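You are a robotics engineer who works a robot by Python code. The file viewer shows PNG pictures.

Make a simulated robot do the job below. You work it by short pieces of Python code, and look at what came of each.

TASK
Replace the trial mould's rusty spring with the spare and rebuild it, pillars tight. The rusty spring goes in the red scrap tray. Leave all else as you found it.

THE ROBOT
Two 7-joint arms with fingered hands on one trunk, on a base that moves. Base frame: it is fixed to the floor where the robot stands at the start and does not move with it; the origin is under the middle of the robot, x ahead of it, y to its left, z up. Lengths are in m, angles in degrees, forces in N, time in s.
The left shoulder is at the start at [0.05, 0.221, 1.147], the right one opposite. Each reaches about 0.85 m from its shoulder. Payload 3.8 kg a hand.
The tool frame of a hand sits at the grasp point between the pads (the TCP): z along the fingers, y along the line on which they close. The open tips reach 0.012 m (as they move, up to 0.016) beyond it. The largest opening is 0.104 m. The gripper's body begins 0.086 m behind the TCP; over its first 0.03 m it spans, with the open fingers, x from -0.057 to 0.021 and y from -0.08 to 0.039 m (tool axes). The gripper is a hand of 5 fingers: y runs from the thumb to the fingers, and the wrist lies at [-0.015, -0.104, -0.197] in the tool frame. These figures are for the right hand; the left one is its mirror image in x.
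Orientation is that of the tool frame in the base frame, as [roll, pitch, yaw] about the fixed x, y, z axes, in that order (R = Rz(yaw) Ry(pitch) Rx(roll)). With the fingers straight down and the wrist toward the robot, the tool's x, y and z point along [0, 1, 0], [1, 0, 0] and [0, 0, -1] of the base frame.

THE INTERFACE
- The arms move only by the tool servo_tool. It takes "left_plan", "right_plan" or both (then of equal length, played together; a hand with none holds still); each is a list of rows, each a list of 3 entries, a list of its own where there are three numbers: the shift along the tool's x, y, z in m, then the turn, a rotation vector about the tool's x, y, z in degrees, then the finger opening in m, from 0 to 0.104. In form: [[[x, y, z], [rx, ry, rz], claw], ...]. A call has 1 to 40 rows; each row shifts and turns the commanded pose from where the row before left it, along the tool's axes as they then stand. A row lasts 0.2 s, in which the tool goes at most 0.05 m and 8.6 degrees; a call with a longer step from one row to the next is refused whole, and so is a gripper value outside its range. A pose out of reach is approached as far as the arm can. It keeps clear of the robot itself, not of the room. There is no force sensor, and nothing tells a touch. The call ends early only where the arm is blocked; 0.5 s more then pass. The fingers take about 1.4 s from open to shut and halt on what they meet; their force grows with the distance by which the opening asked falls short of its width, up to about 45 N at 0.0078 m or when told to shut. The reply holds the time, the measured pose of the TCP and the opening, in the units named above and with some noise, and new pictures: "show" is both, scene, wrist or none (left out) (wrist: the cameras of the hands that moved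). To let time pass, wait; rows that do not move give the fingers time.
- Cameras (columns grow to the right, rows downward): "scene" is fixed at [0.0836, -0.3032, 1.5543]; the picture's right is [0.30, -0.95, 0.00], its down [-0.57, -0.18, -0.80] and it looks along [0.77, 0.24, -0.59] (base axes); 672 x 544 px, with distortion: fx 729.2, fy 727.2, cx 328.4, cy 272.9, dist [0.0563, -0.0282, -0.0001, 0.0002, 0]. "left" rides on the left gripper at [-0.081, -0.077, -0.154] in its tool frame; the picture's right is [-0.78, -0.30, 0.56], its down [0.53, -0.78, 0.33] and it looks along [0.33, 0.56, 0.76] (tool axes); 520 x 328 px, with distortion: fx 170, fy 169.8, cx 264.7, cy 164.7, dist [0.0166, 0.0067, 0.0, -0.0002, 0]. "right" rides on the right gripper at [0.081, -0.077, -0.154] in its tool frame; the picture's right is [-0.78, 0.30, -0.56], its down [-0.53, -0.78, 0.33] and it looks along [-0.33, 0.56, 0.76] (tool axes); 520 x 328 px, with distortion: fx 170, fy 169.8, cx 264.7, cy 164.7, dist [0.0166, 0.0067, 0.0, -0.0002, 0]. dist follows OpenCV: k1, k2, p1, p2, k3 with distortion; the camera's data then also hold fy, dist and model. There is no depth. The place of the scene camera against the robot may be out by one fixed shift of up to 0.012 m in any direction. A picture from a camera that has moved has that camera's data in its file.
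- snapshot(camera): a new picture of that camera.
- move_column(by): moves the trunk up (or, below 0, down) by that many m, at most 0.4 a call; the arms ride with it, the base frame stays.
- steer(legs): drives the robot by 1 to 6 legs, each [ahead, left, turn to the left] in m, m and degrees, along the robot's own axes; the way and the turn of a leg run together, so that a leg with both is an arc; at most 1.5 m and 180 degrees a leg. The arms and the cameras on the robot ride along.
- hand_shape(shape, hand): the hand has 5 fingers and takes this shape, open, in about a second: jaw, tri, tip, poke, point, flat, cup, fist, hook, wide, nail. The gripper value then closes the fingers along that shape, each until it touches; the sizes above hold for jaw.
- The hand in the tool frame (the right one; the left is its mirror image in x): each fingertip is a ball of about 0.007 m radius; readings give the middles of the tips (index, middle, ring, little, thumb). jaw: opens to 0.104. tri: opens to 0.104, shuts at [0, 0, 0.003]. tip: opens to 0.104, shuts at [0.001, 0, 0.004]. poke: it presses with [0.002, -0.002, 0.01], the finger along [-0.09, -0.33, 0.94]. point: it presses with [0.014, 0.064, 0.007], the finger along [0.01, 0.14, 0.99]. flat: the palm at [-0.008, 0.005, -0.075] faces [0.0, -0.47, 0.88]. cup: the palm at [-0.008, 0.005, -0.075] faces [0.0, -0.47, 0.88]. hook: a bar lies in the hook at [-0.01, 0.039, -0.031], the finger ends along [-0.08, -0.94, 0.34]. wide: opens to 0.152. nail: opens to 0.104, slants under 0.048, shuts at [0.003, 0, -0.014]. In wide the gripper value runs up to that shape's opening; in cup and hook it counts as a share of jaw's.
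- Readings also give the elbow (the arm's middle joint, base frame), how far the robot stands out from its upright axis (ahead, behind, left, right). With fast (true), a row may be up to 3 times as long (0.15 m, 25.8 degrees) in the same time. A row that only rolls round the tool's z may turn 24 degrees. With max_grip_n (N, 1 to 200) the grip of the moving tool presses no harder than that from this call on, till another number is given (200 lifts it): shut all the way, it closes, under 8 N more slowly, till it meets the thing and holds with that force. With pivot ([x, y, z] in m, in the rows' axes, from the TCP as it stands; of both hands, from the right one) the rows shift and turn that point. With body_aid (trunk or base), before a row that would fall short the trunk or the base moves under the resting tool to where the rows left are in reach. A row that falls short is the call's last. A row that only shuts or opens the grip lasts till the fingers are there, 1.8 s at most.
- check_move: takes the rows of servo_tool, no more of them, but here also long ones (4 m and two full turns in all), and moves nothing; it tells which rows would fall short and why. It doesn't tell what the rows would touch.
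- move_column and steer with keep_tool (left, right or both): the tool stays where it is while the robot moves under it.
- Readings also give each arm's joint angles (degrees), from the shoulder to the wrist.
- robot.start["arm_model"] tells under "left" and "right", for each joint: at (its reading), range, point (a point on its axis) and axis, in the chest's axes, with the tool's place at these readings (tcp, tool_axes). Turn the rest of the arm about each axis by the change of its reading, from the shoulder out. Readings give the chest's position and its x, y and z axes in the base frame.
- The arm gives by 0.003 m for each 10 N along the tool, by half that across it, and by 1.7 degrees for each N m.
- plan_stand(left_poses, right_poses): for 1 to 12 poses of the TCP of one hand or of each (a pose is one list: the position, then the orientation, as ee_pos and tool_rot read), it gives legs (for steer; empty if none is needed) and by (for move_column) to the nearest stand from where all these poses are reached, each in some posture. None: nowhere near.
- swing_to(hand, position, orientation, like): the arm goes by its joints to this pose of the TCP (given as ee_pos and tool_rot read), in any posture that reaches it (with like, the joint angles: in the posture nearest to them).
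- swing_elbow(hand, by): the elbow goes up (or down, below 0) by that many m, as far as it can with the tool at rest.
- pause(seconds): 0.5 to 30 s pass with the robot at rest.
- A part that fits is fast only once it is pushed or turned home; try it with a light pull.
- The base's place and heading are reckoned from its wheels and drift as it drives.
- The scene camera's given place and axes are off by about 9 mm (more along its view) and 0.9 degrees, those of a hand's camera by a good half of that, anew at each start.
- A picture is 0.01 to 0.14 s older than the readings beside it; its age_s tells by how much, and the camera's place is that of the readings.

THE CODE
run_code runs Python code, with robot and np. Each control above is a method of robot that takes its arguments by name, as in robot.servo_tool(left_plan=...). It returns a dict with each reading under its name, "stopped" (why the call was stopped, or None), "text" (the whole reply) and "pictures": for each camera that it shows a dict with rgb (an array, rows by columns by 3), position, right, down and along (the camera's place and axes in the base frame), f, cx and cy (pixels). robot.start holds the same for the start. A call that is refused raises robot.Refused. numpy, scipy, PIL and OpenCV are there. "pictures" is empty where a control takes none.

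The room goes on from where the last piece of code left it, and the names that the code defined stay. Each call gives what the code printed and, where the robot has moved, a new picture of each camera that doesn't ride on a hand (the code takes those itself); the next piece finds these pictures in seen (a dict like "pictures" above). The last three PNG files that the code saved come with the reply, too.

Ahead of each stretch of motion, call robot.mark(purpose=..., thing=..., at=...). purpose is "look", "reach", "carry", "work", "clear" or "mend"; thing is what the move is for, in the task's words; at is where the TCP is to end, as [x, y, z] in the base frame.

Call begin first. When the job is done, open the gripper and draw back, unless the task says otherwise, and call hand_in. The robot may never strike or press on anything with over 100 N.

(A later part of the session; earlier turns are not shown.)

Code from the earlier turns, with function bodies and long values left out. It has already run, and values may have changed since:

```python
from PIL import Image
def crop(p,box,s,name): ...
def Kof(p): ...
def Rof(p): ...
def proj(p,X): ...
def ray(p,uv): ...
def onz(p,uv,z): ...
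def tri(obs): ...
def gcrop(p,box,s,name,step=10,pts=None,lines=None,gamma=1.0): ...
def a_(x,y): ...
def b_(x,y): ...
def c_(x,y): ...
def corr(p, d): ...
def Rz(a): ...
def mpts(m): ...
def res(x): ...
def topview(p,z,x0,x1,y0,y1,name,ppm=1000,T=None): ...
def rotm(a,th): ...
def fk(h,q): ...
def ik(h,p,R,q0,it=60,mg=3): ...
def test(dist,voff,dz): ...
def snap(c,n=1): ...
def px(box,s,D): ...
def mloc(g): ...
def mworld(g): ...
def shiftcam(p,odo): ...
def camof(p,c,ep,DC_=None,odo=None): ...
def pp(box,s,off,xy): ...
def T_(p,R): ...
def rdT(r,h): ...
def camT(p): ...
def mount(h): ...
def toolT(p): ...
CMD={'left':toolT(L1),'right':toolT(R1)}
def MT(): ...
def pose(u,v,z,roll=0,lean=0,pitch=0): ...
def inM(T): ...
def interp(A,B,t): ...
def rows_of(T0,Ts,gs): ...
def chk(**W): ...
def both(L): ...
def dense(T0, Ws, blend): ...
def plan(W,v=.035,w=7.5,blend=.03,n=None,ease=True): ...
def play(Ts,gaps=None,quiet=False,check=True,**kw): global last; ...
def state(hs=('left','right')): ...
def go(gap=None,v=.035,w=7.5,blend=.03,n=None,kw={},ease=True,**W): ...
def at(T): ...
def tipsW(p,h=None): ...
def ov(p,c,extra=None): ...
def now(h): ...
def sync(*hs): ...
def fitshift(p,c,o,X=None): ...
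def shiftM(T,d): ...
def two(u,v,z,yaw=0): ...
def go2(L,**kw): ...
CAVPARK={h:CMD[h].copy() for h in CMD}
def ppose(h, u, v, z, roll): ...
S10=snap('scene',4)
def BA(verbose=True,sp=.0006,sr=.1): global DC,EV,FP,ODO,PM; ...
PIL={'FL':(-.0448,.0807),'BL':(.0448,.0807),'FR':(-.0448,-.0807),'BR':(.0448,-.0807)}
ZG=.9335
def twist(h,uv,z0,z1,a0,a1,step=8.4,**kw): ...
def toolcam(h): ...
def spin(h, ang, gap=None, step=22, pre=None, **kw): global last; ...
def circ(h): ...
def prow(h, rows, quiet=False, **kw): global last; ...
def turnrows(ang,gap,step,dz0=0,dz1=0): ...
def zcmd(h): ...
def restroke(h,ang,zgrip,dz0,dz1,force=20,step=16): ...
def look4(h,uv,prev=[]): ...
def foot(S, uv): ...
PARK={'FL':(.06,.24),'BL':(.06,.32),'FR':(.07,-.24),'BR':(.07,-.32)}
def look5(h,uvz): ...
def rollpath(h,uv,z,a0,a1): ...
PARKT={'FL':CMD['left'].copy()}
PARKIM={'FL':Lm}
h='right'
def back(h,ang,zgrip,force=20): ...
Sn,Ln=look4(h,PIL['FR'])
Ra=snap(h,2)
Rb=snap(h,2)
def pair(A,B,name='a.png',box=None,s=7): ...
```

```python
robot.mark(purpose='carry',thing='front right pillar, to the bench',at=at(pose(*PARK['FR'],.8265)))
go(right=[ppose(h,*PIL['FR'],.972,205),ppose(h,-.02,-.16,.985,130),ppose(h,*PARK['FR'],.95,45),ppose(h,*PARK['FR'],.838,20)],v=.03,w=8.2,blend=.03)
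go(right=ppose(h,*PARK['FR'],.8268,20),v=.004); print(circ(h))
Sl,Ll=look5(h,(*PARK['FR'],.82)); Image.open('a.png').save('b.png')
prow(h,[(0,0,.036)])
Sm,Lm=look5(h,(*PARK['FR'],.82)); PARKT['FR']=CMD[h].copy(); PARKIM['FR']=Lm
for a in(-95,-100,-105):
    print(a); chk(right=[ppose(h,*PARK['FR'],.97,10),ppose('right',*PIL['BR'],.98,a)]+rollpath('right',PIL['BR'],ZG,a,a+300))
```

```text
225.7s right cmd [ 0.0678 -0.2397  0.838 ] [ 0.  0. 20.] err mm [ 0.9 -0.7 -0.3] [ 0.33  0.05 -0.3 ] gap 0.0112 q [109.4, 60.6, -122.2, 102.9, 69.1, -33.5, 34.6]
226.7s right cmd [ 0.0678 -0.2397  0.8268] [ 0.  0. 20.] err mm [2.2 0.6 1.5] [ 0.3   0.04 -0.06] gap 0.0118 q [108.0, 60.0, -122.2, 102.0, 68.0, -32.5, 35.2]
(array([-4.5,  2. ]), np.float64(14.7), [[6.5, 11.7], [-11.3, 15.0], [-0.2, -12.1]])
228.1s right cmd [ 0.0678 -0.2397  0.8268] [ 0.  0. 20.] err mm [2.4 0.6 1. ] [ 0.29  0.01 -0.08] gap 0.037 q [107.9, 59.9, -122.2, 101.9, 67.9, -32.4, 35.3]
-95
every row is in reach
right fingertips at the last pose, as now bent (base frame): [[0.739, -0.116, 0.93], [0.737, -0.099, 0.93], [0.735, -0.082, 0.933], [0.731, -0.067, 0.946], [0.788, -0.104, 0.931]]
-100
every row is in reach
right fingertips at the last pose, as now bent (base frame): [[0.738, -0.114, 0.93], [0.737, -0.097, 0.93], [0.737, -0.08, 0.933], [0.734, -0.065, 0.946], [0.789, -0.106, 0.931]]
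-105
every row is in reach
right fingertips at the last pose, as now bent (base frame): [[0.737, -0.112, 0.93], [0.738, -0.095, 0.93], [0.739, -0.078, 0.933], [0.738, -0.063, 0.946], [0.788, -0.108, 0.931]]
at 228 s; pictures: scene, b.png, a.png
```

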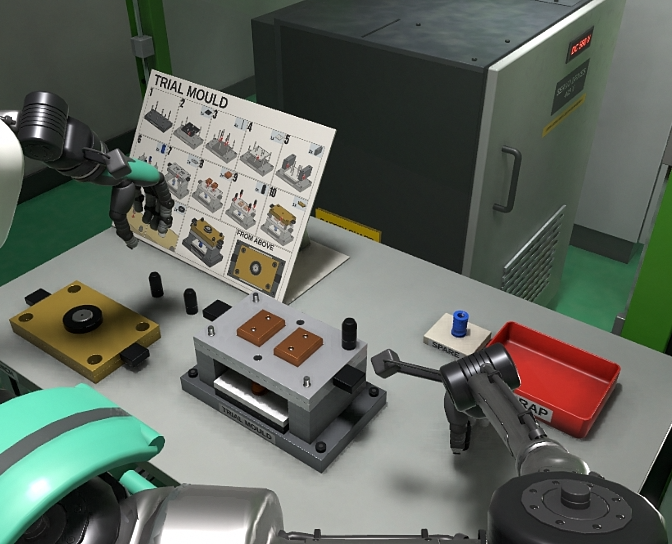

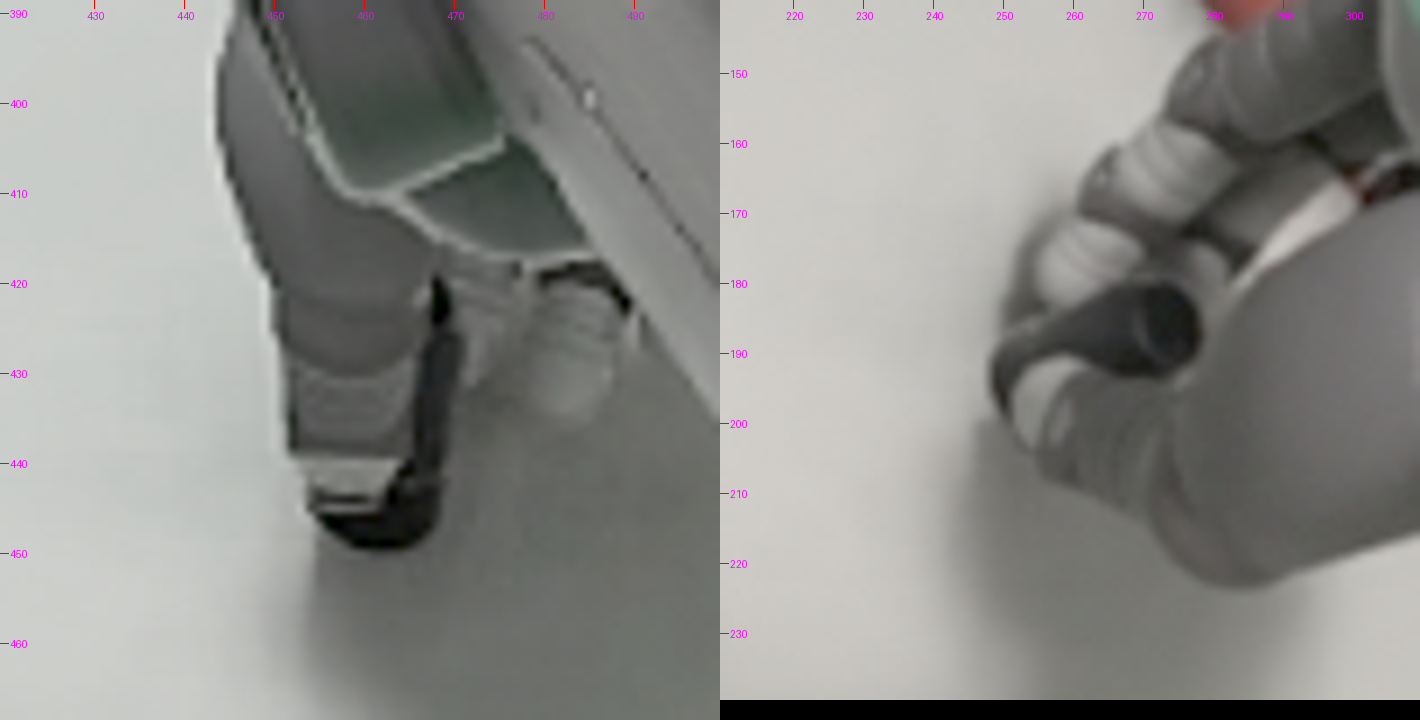

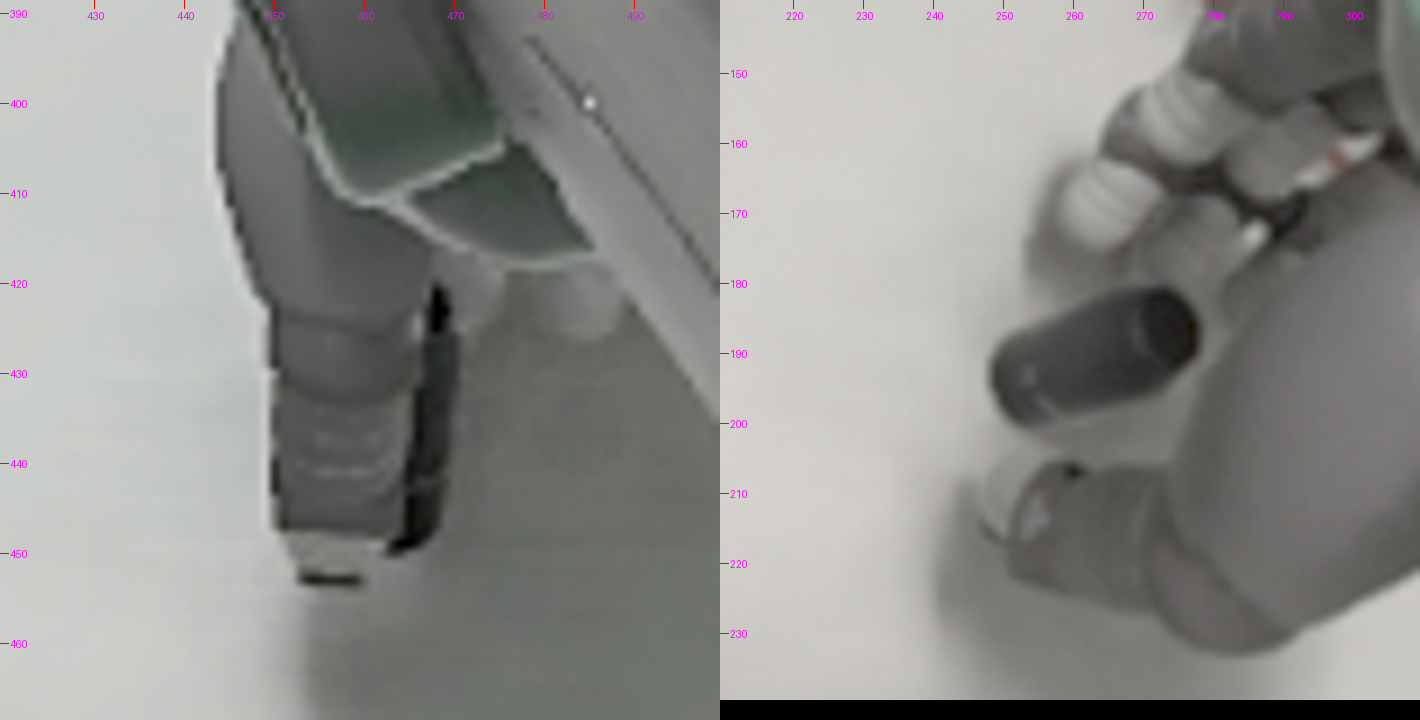

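```python
CMD['right']=shiftM(CMD['right'],(.0008,-.0002,.0005)); PARKT['FR']=CMD['right'].copy(); CAVPARK['right']=shiftM(CAVPARK['right'],(.0008,-.0002,.0005))
robot.mark(purpose='reach',thing='back right pillar',at=at(pose(*PIL['BR'],ZG)))
go(right=[ppose(h,*PARK['FR'],.885,20),ppose(h,.06,-.22,.975,-15),ppose(h,.045,-.11,.985,-90),ppose(h,*PIL['BR'],.972,-105),ppose(h,*PIL['BR'],ZG,-105)],v=.028,w=8.2,blend=.03)
robot.mark(purpose='work',thing='back right pillar (unscrew)',at=at(pose(*PIL['BR'],ZG)))
prow(h,[(0,0,0)],max_grip_n=24); print(circ(h))
Sn,Ln=look4(h,PIL['BR'])
```

```text
232.6s right cmd [ 0.0463 -0.079   0.9335] [   0.    0. -105.] err mm [ 0.6 -0.8  0.8] [ 0.14  0.1  -0.3 ] gap 0.0374 q [113.5, 3.7, -118.4, 65.8, 103.1, -107.4, 158.6]
234.5s right cmd [ 0.0463 -0.079   0.9335] [   0.    0. -105.] err mm [ 0.4 -0.9  1.1] [ 0.13  0.06 -0.22] gap 0.0112 q [113.5, 3.7, -118.4, 65.8, 103.1, -107.4, 158.5]
(array([-1.4,  1.8]), np.float64(14.5), [[6.3, 14.1], [-11.2, 12.5], [-0.2, -12.7]])
at 234 s; pictures: scene, a.png
```

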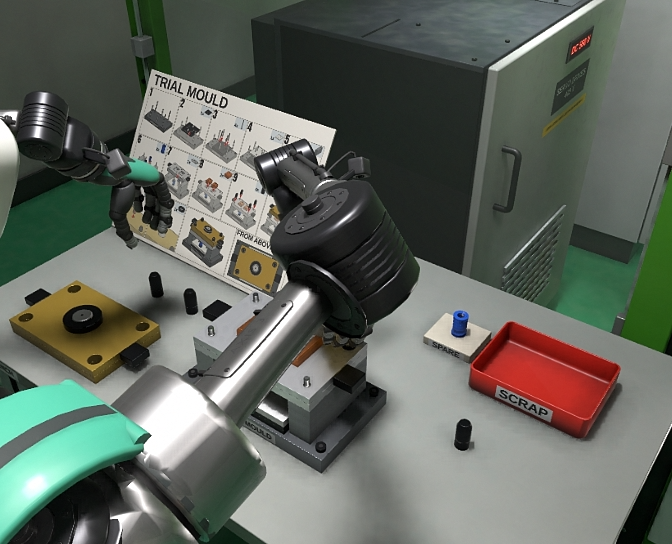

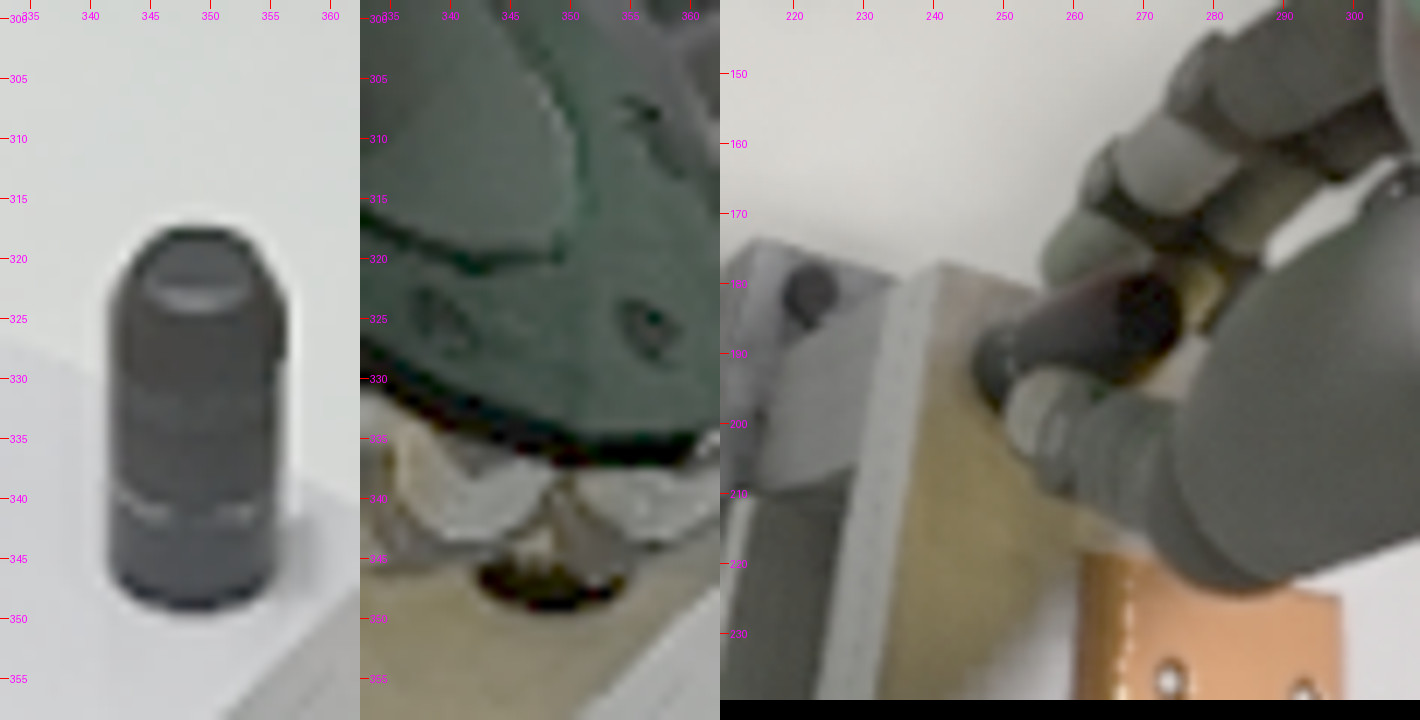

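```python
def gripok(h):
    c,r,t=circ(h); print(c,r,t)
    if abs(c[0])>6 or abs(c[1]-2)>4 or min(t[0][1],t[1][1])<8: raise RuntimeError('grip has shifted')
f0=foot(Sn,PIL['BR']); print(f0)
prow(h,[(0,4,0)]+[(0,8,0)]*4+turnrows(264,0,15,.0005,.0005)); gripok(h)
for k in range(2,6):
    back(h,300,ZG+.001*(k-1)); f=foot(snap('scene',3),PIL['BR']); print('foot',f); gripok(h)
    if k==3 and f>f0-.5: raise RuntimeError('not rising')
    prow(h,turnrows(300,0,18,.0005,.0005 if k<5 else .002)); gripok(h)
Ra=snap(h,2)
prow(h,[(.002,0,0),(.003,0,0)]); print(circ(h))
Rb=snap(h,2); pair(Ra,Rb)
```

```text
350.05
239.8s right cmd [ 0.047  -0.0811  0.9345] [   0.    0. -165.] err mm [-0.3 -0.6 -0.3] [-0.91 -0.04  0.04] gap 0.0095 q [106.2, -0.9, -118.5, 35.9, 129.9, -115.7, -161.9]
[-1.8  1.5] 14.3 [[5.3, 13.9], [-12.3, 11.2], [-0.2, -12.7]]
246.5s right cmd [ 0.0463 -0.079   0.9345] [   0.    0. -105.] err mm [ 0.   0.6 -0.5] [ 0.03 -0.13  0.13] gap 0.0081 q [114.0, 3.6, -118.4, 65.9, 103.1, -107.7, 158.2]
(array([-1.5,  1.3]), np.float64(14.7), [[7.9, 12.7], [-11.5, 12.1], [-0.1, -13.3]])
foot 349.48
[-1.5  1.3] 14.7 [[7.9, 12.7], [-11.5, 12.1], [-0.1, -13.3]]
250.7s right cmd [ 0.047  -0.0811  0.9355] [   0.    0. -165.] err mm [ 0.6 -0.8  0.7] [-0.45 -0.2  -0.54] gap 0.0073 q [107.5, -1.4, -122.0, 36.0, 133.2, -115.3, -162.1]
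[-1.3  0.5] 14.8 [[7.6, 12.3], [-10.6, 12.0], [1.5, -14.0]]
257.0s right cmd [ 0.0463 -0.079   0.9355] [   0.    0. -105.] err mm [-1.  -0.4 -0.7] [-0.12 -0.17  0.14] gap 0.0101 q [114.3, 3.6, -118.3, 65.9, 103.3, -108.0, 158.2]
(array([-1.7,  1.9]), np.float64(14.7), [[6.5, 14.1], [-10.9, 13.3], [0.4, -12.7]])
foot 349.0
[-1.7  1.9] 14.7 [[6.5, 14.1], [-10.9, 13.3], [0.4, -12.7]]
261.2s right cmd [ 0.047  -0.0811  0.9365] [   0.    0. -165.] err mm [-0.4  0.7  0.7] [-0.41  0.2  -0.32] gap 0.0084 q [107.8, -1.1, -121.3, 36.9, 132.9, -114.9, -161.7]
[-1.2  2. ] 14.3 [[6.5, 14.1], [-11.7, 11.7], [1.3, -12.1]]
267.9s right cmd [ 0.0463 -0.079   0.9365] [   0.    0. -105.] err mm [ 0.5 -0.8 -0. ] [ 0.28 -0.03 -0.25] gap 0.0113 q [114.8, 3.8, -118.3, 66.3, 103.6, -107.9, 158.6]
(array([-1.4,  1.8]), np.float64(15.0), [[5.9, 14.9], [-10.9, 13.4], [0.3, -13.1]])
foot 348.62
[-1.4  1.8] 15.0 [[5.9, 14.9], [-10.9, 13.4], [0.3, -13.1]]
272.1s right cmd [ 0.047  -0.0811  0.9375] [   0.    0. -165.] err mm [-0.2  1.   0.4] [-0.65  0.14 -0.28] gap 0.0097 q [107.8, -1.4, -122.1, 36.4, 133.6, -114.9, -162.2]
[-0.1  1.1] 13.9 [[6.2, 13.5], [-10.5, 10.3], [1.1, -12.8]]
279.0s right cmd [ 0.0463 -0.079   0.9375] [   0.    0. -105.] err mm [ 0.2  1.2 -0.1] [ 0.25  0.05 -0.17] gap 0.0135 q [114.7, 3.7, -118.1, 66.1, 103.6, -108.1, 158.7]
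(array([-1.3,  2.5]), np.float64(14.6), [[5.9, 15.2], [-10.8, 13.6], [-0.7, -12.0]])
foot 347.6
[-1.3  2.5] 14.6 [[5.9, 15.2], [-10.8, 13.6], [-0.7, -12.0]]
283.3s right cmd [ 0.047  -0.0811  0.94  ] [   0.    0. -165.] err mm [-0.6  0.4  1.7] [-0.13  0.12 -0.31] gap 0.0126 q [108.5, -1.9, -123.8, 36.2, 134.9, -114.8, -162.4]
[-1.1  3. ] 14.6 [[7.5, 14.9], [-11.2, 13.6], [1.5, -11.4]]
284.1s right cmd [ 0.047  -0.0811  0.945 ] [   0.    0. -165.] err mm [ 0.3  1.1 -0. ] [-0.07  0.11 -0.37] gap 0.0129 q [108.8, -1.7, -123.5, 36.5, 134.9, -115.2, -162.0]
(array([-1.1,  3. ]), np.float64(14.6), [[7.5, 14.9], [-11.2, 13.6], [1.5, -11.4]])
at 284 s; pictures: scene, a.png
```

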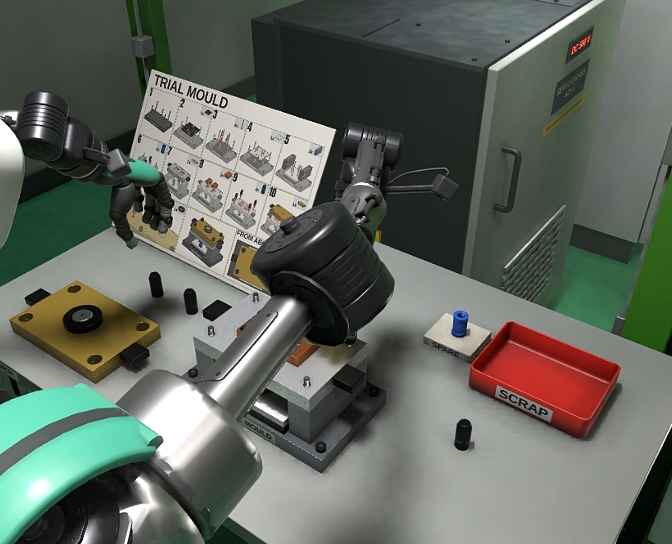

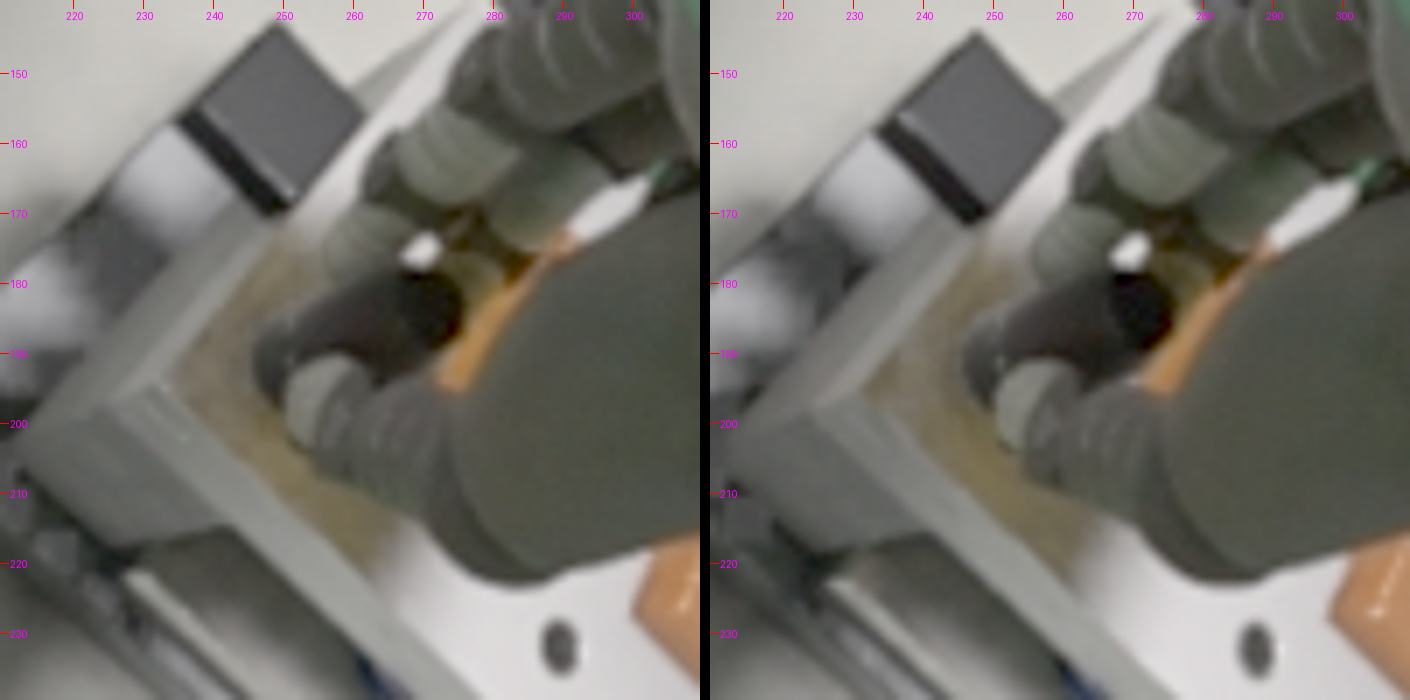

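```python
robot.mark(purpose='carry',thing='back right pillar, to the bench',at=at(pose(*PARK['BR'],.8265)))
go(right=[ppose(h,*PIL['BR'],.968,190),ppose(h,.05,-.18,.98,125),ppose(h,*PARK['BR'],.95,45),ppose(h,*PARK['BR'],.838,20)],v=.03,w=8.2,blend=.03)
go(right=ppose(h,*PARK['BR'],.8268,20),v=.004); print(circ(h))
Sl,Ll=look5(h,(*PARK['BR'],.82)); Image.open('a.png').save('b.png')
prow(h,[(0,0,.036)])
Sm,Lm=look5(h,(*PARK['BR'],.82)); PARKT['BR']=CMD[h].copy(); PARKIM['BR']=Lm
S12=snap('scene',8); gcrop(S12,(170,270,400,440),6,'c.png',gamma=.7)
```

```text
289.2s right cmd [ 0.0678 -0.3197  0.838 ] [ 0.  0. 20.] err mm [-2.3 -0.2 -2. ] [0.11 0.06 0.03] gap 0.0114 q [110.7, 68.9, -123.5, 98.4, 83.4, -31.3, 12.6]
290.2s right cmd [ 0.0678 -0.3197  0.8268] [ 0.  0. 20.] err mm [-2.3  0.3 -0.3] [ 0.08  0.   -0.36] gap 0.0115 q [109.3, 68.1, -123.6, 97.4, 82.4, -29.9, 13.8]
(array([-0.5,  2.2]), np.float64(14.3), [[5.4, 15.2], [-11.0, 11.9], [1.1, -12.0]])
291.6s right cmd [ 0.0678 -0.3197  0.8268] [ 0.  0. 20.] err mm [-0.9 -1.1 -0.8] [ 0.01  0.03 -0.36] gap 0.037 q [109.2, 68.0, -123.6, 97.4, 82.4, -29.9, 13.8]
at 292 s; pictures: scene, b.png, a.png, c.png
```

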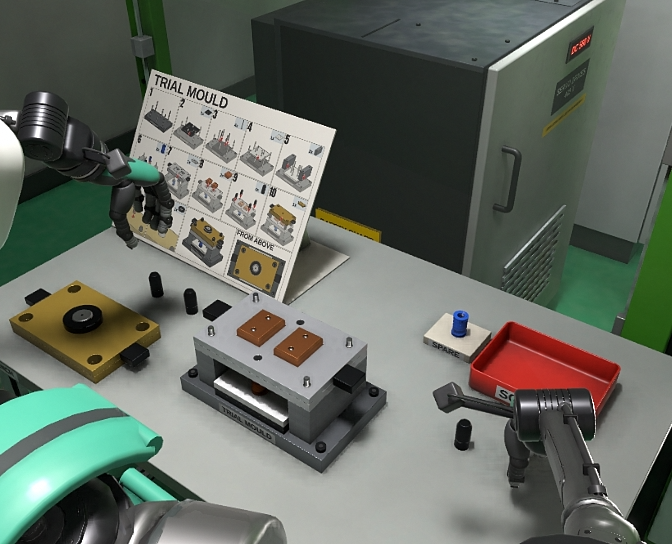

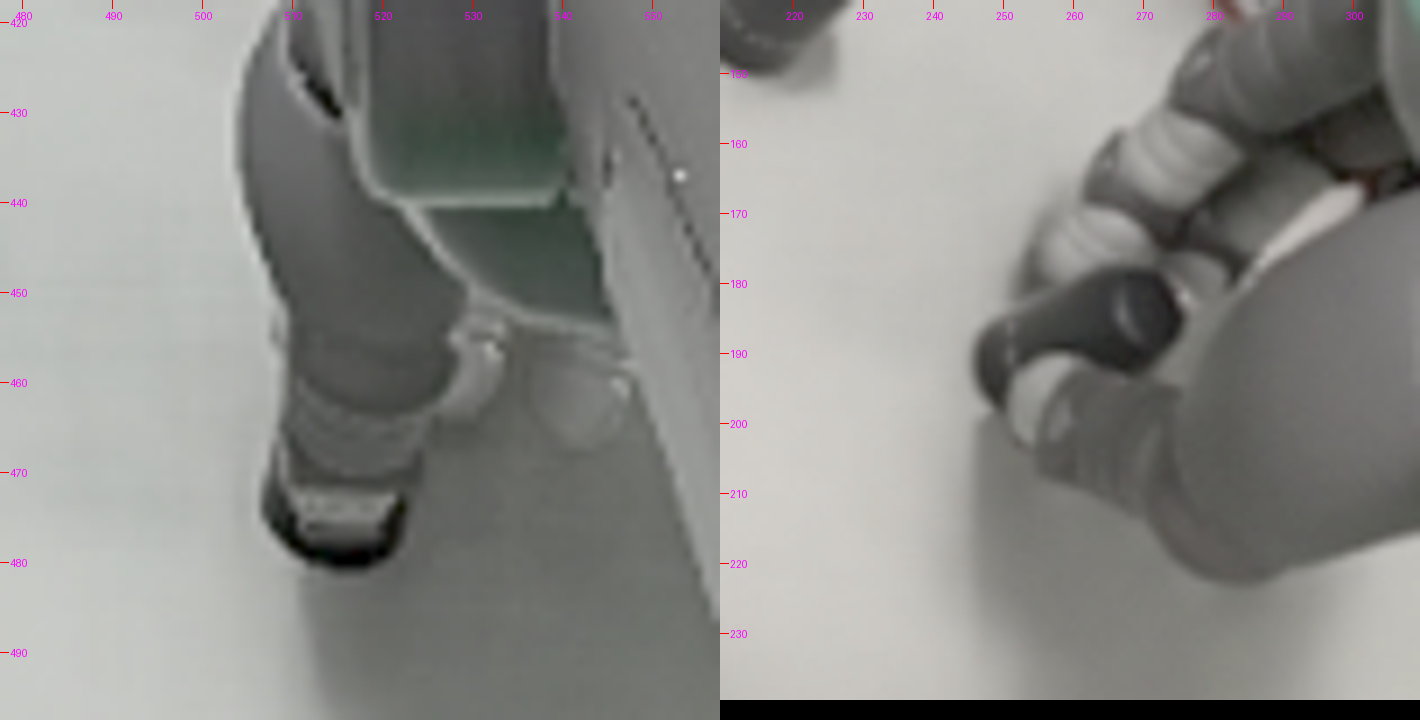

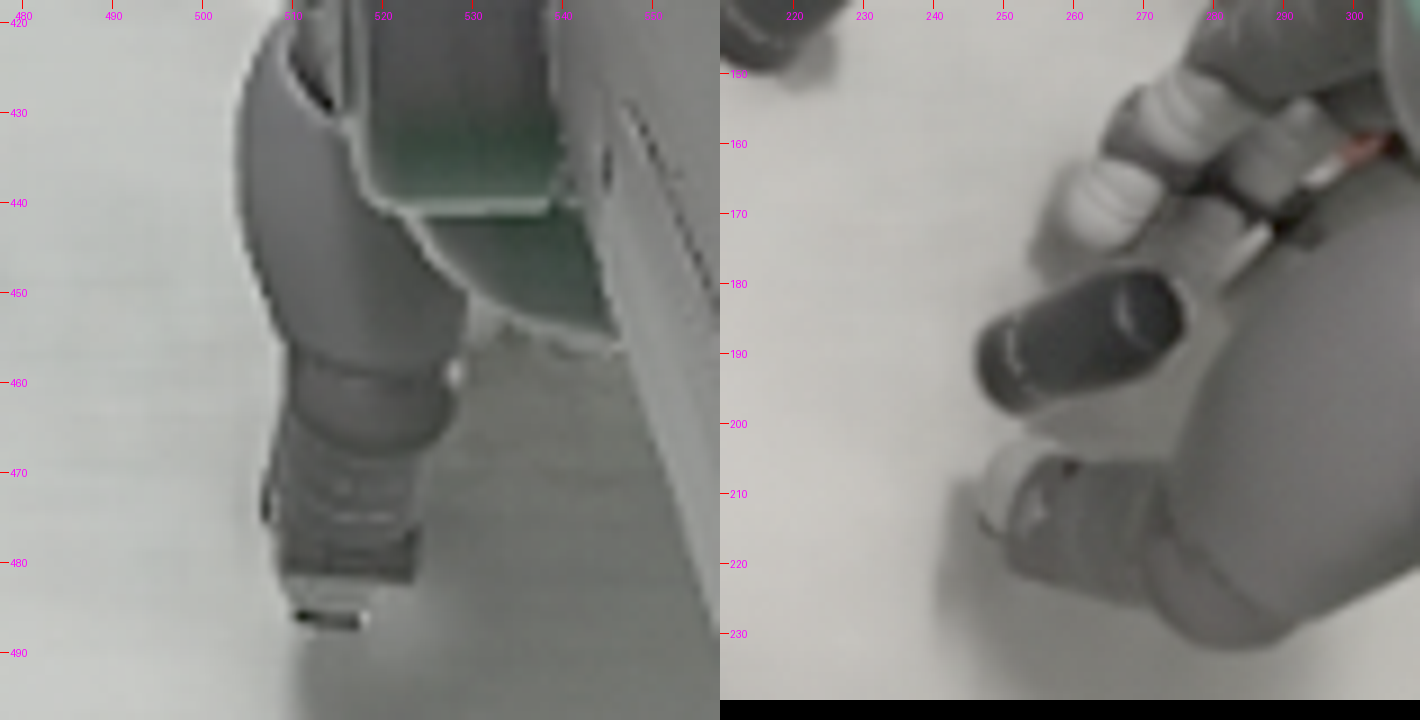

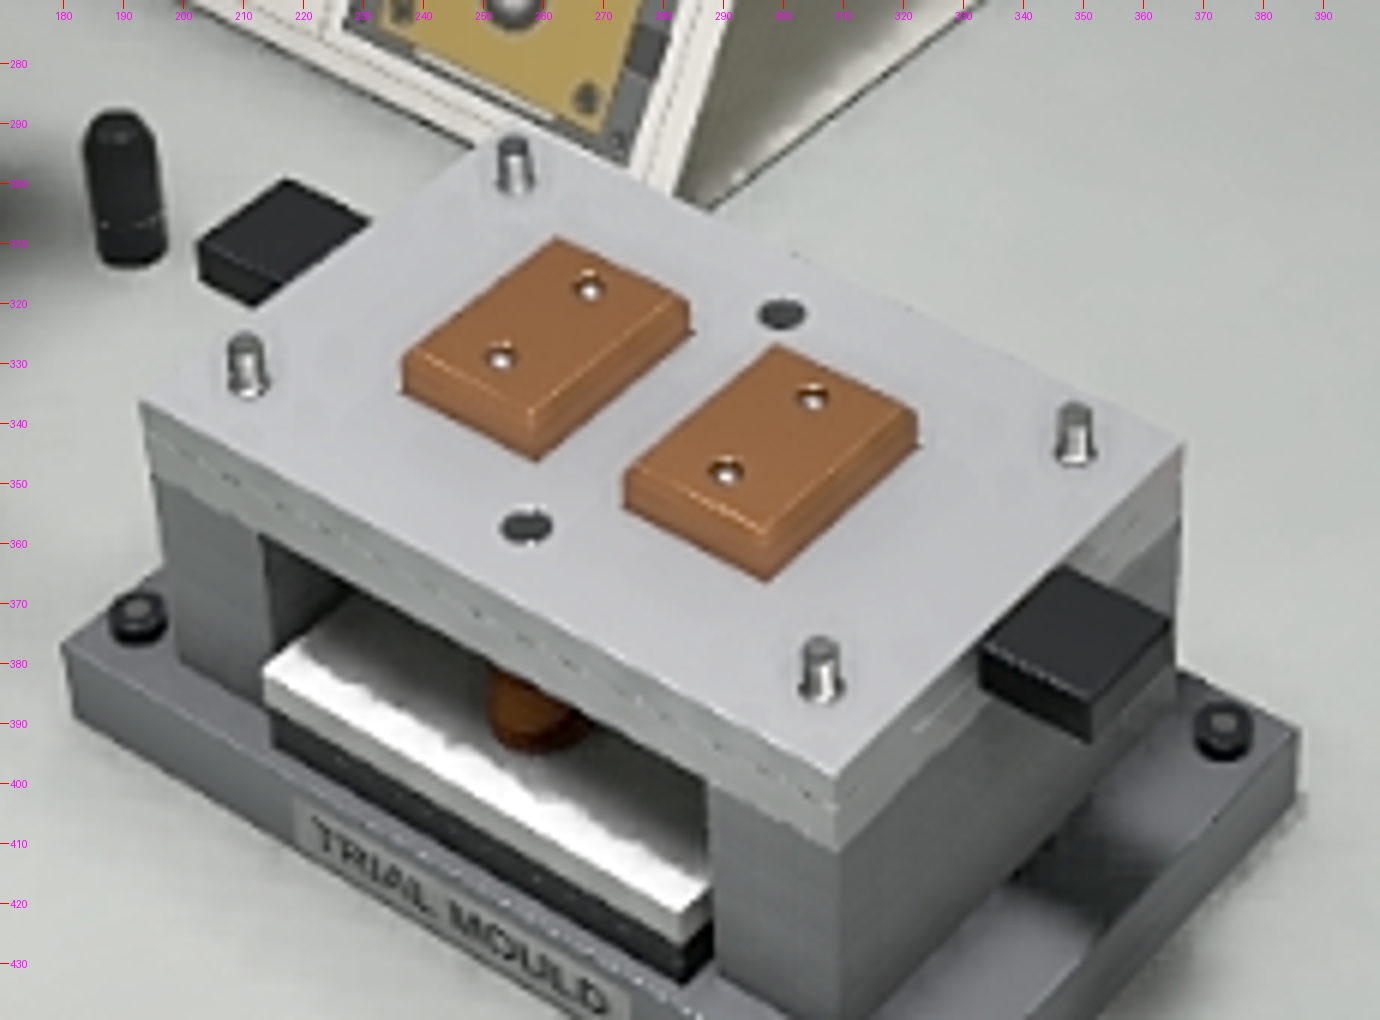

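```python
ZC=.903
robot.mark(purpose='reach',thing='core plate (both lugs)',at=at(pose(0,-.1135,ZC)))
W=dict(right=[ppose(h,*PARK['BR'],.89,20),pose(.04,-.26,.965,10),pose(0,-.1145,.965),pose(0,-.1140,.93)],left=[pose(0,.22,.98),pose(0,.17,.972),pose(0,.1145,.965),pose(0,.1140,.93)])
Ts=plan(W,v=.03,w=8,blend=.03); n=len(Ts['left'])
play(Ts,dict(left=.05,right=[.036]*3+[.05]*(n-3)))
L13=snap('left',5); R13=snap('right',5)
gcrop(L13,(220,40,520,280),4.5,'a.png',gamma=.7,pts=ov(L13,'L'))
gcrop(R13,(0,30,300,270),4.5,'b.png',gamma=.7,pts=ov(R13,'R'))
```

```text
294.7s right cmd [ 0.    -0.114  0.93 ] [ 0.  0. -0.] err mm [-1.3  1.   0.5] [-0.14 -0.13 -0.14] gap 0.049 q [118.1, 48.2, -115.1, 124.0, 57.4, -66.8, 84.6]
294.7s left cmd [0.    0.114 0.93 ] [ 0.  0. -0.] err mm [-0.3  1.   1.8] [-0.01 -0.13  0.29] gap 0.0486 q [114.2, 49.7, -111.1, 124.6, 55.9, -69.8, 84.8]
at 295 s; pictures: scene, a.png, b.png
```

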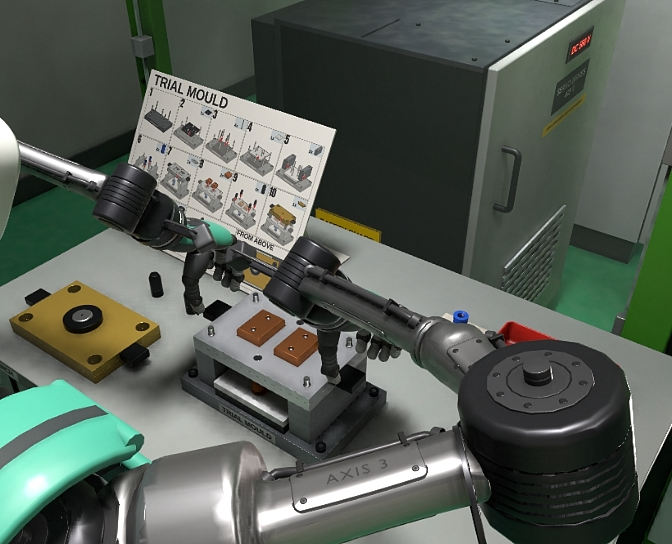

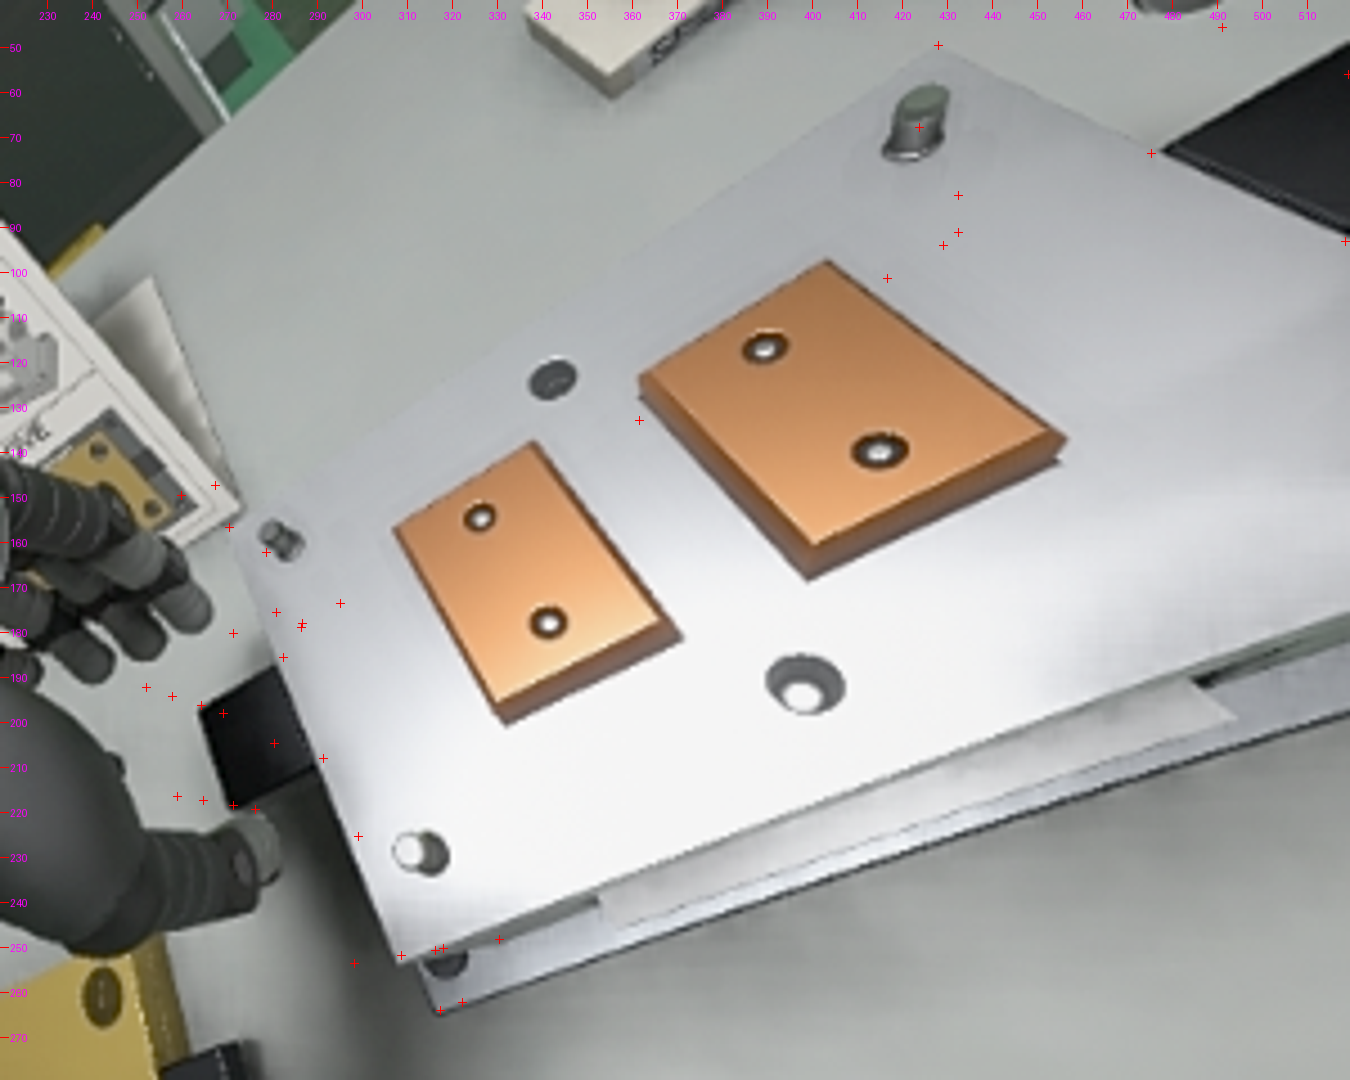

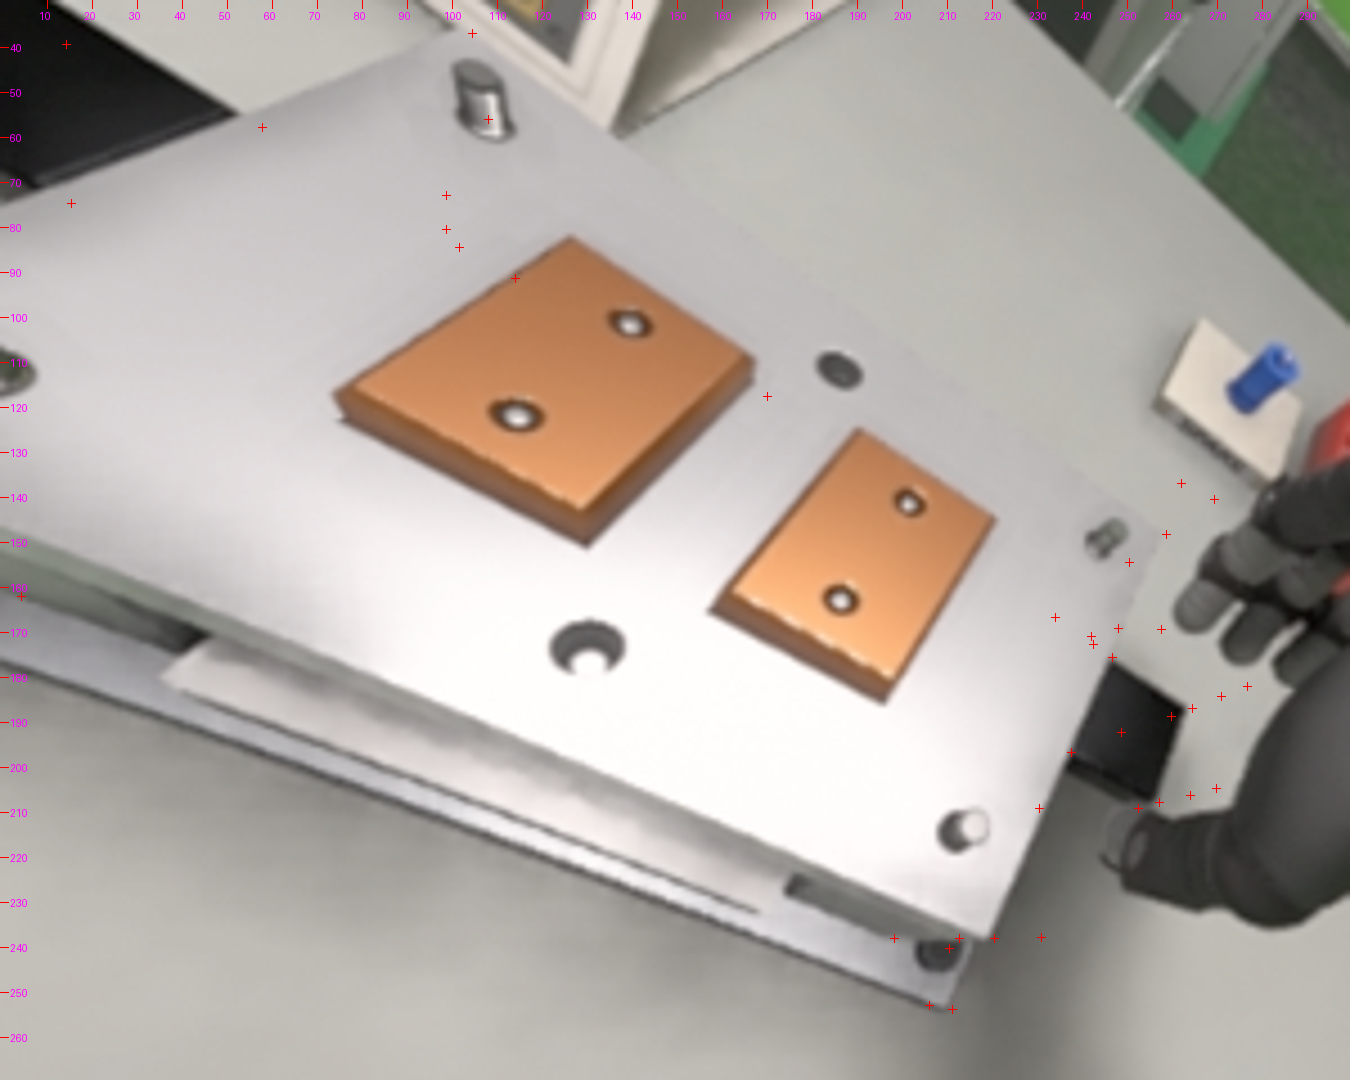

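```python
go2([(0,0,ZC)],v=.012)
L14=snap('left',3); R14=snap('right',3)
play({h:[CMD[h]] for h in CMD},dict(left=0,right=0),max_grip_n=45)
print(last['left_fingertips'],last['right_fingertips'])
L15=snap('left',6); R15=snap('right',6); S15=snap('scene',6)
im=Image.new('RGB',(1400,1400))
im.paste(gcrop(L14,(210,140,330,260),5.8,None,gamma=.6),(0,0)); im.paste(gcrop(R14,(200,130,320,250),5.8,None,gamma=.6),(700,0))
im.paste(gcrop(L15,(210,140,330,260),5.8,None,gamma=.6),(0,700)); im.paste(gcrop(R15,(200,130,320,250),5.8,None,gamma=.6),(700,700)); im.save('a.png')
```

```text
296.0s left cmd [0.     0.1135 0.903 ] [ 0.  0. -0.] err mm [ 0.6 -0.  -0.6] [-0.04 -0.16  0.35] gap 0.0486 q [113.4, 48.8, -114.2, 124.3, 52.5, -67.9, 87.5]
296.0s right cmd [ 0.     -0.1135  0.903 ] [ 0.  0. -0.] err mm [0.5 0.2 0. ] [-0.2  -0.12 -0.13] gap 0.049 q [117.2, 47.0, -118.0, 123.6, 53.9, -64.7, 87.3]
297.9s left cmd [0.     0.1135 0.903 ] [ 0.  0. -0.] err mm [ 0.5  0.6 -0.9] [-0.06 -0.13  0.41] gap 0.0183 q [113.4, 48.8, -114.3, 124.5, 52.3, -68.0, 87.8]
297.9s right cmd [ 0.     -0.1135  0.903 ] [ 0.  0. -0.] err mm [-1.2 -1.3  0.2] [-0.3  -0.11 -0.23] gap 0.0226 q [117.2, 47.1, -118.1, 123.7, 53.8, -64.9, 87.5]
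[[-0.0061, 0.0199, 0.0041], [0.0113, 0.021, 0.0033], [0.0276, 0.013, 0.0001], [0.0424, 0.0135, -0.0132], [-0.0007, -0.0199, 0.0029]] [[0.008, 0.0205, 0.0038], [-0.0097, 0.0226, 0.0043], [-0.0282, 0.0158, 0.0003], [-0.0421, 0.0182, -0.0121], [0.0009, -0.018, 0.0015]]
at 298 s; pictures: scene, a.png
```

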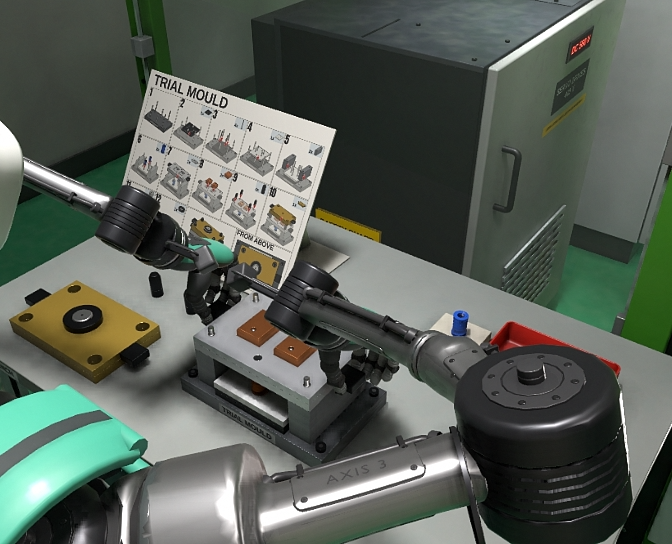

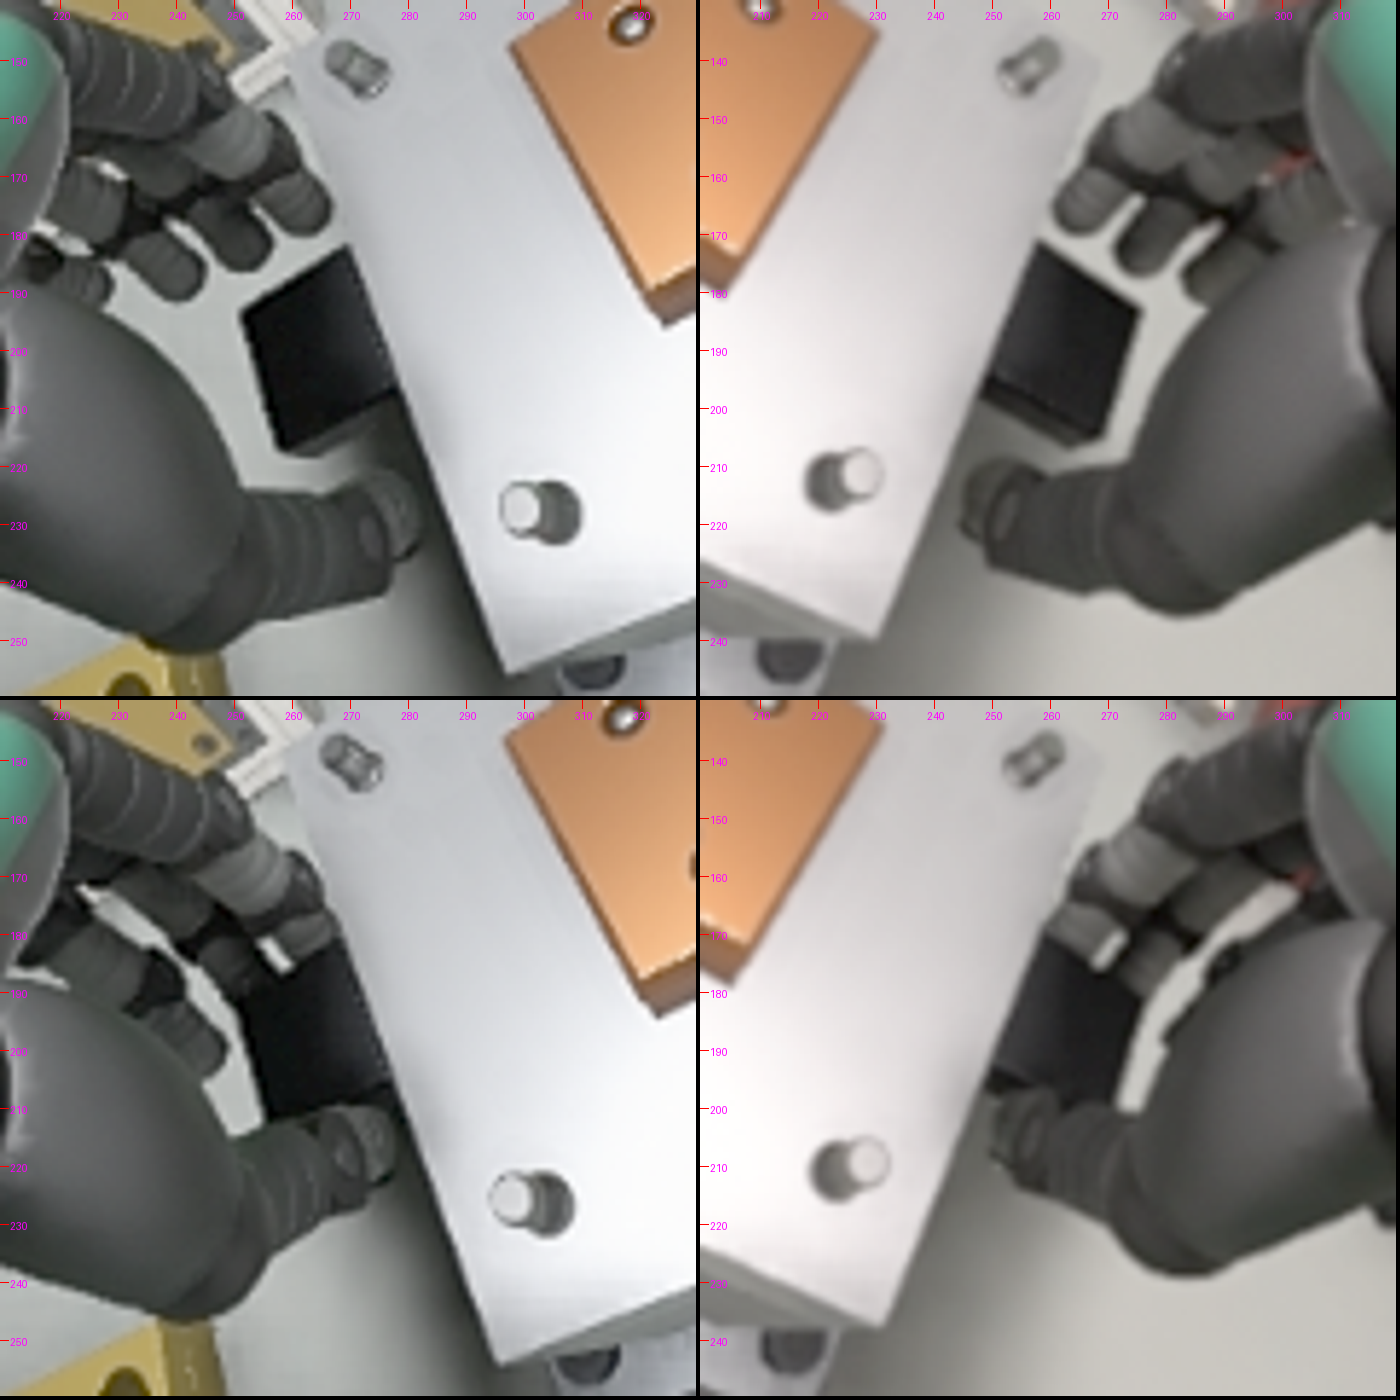

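```python
CP=(-.09,-.31)
robot.mark(purpose='carry',thing='core plate, off the studs to the bench on the right',at=at(pose(CP[0],CP[1]-.1135,.822)))
go2([(-.0012,0,ZC+.003),(-.0012,0,ZC+.018)],v=.004,blend=.001)
L16=snap('left',3); R16=snap('right',3); S16=snap('scene',3)
im=Image.new('RGB',(1400,700))
im.paste(gcrop(L16,(210,140,330,260),5.8,None,gamma=.6),(0,0)); im.paste(gcrop(R16,(200,130,320,250),5.8,None,gamma=.6),(700,0)); im.save('a.png')
gcrop(S16,(170,270,400,440),6,'c.png',gamma=.7)
```

```text
299.9s left cmd [-0.0012  0.1135  0.921 ] [ 0.  0. -0.] err mm [ 0.2 -0.4 -1.2] [-0.01  0.08  0.45] gap 0.0182 q [115.1, 49.6, -112.4, 125.4, 55.4, -69.6, 86.1]
299.9s right cmd [-0.0012 -0.1135  0.921 ] [ 0.  0. -0.] err mm [ 0.4 -1.1  0.3] [0.1  0.18 0.08] gap 0.021 q [118.9, 48.0, -116.3, 124.3, 57.1, -65.9, 85.4]
at 300 s; pictures: scene, a.png, c.png
```

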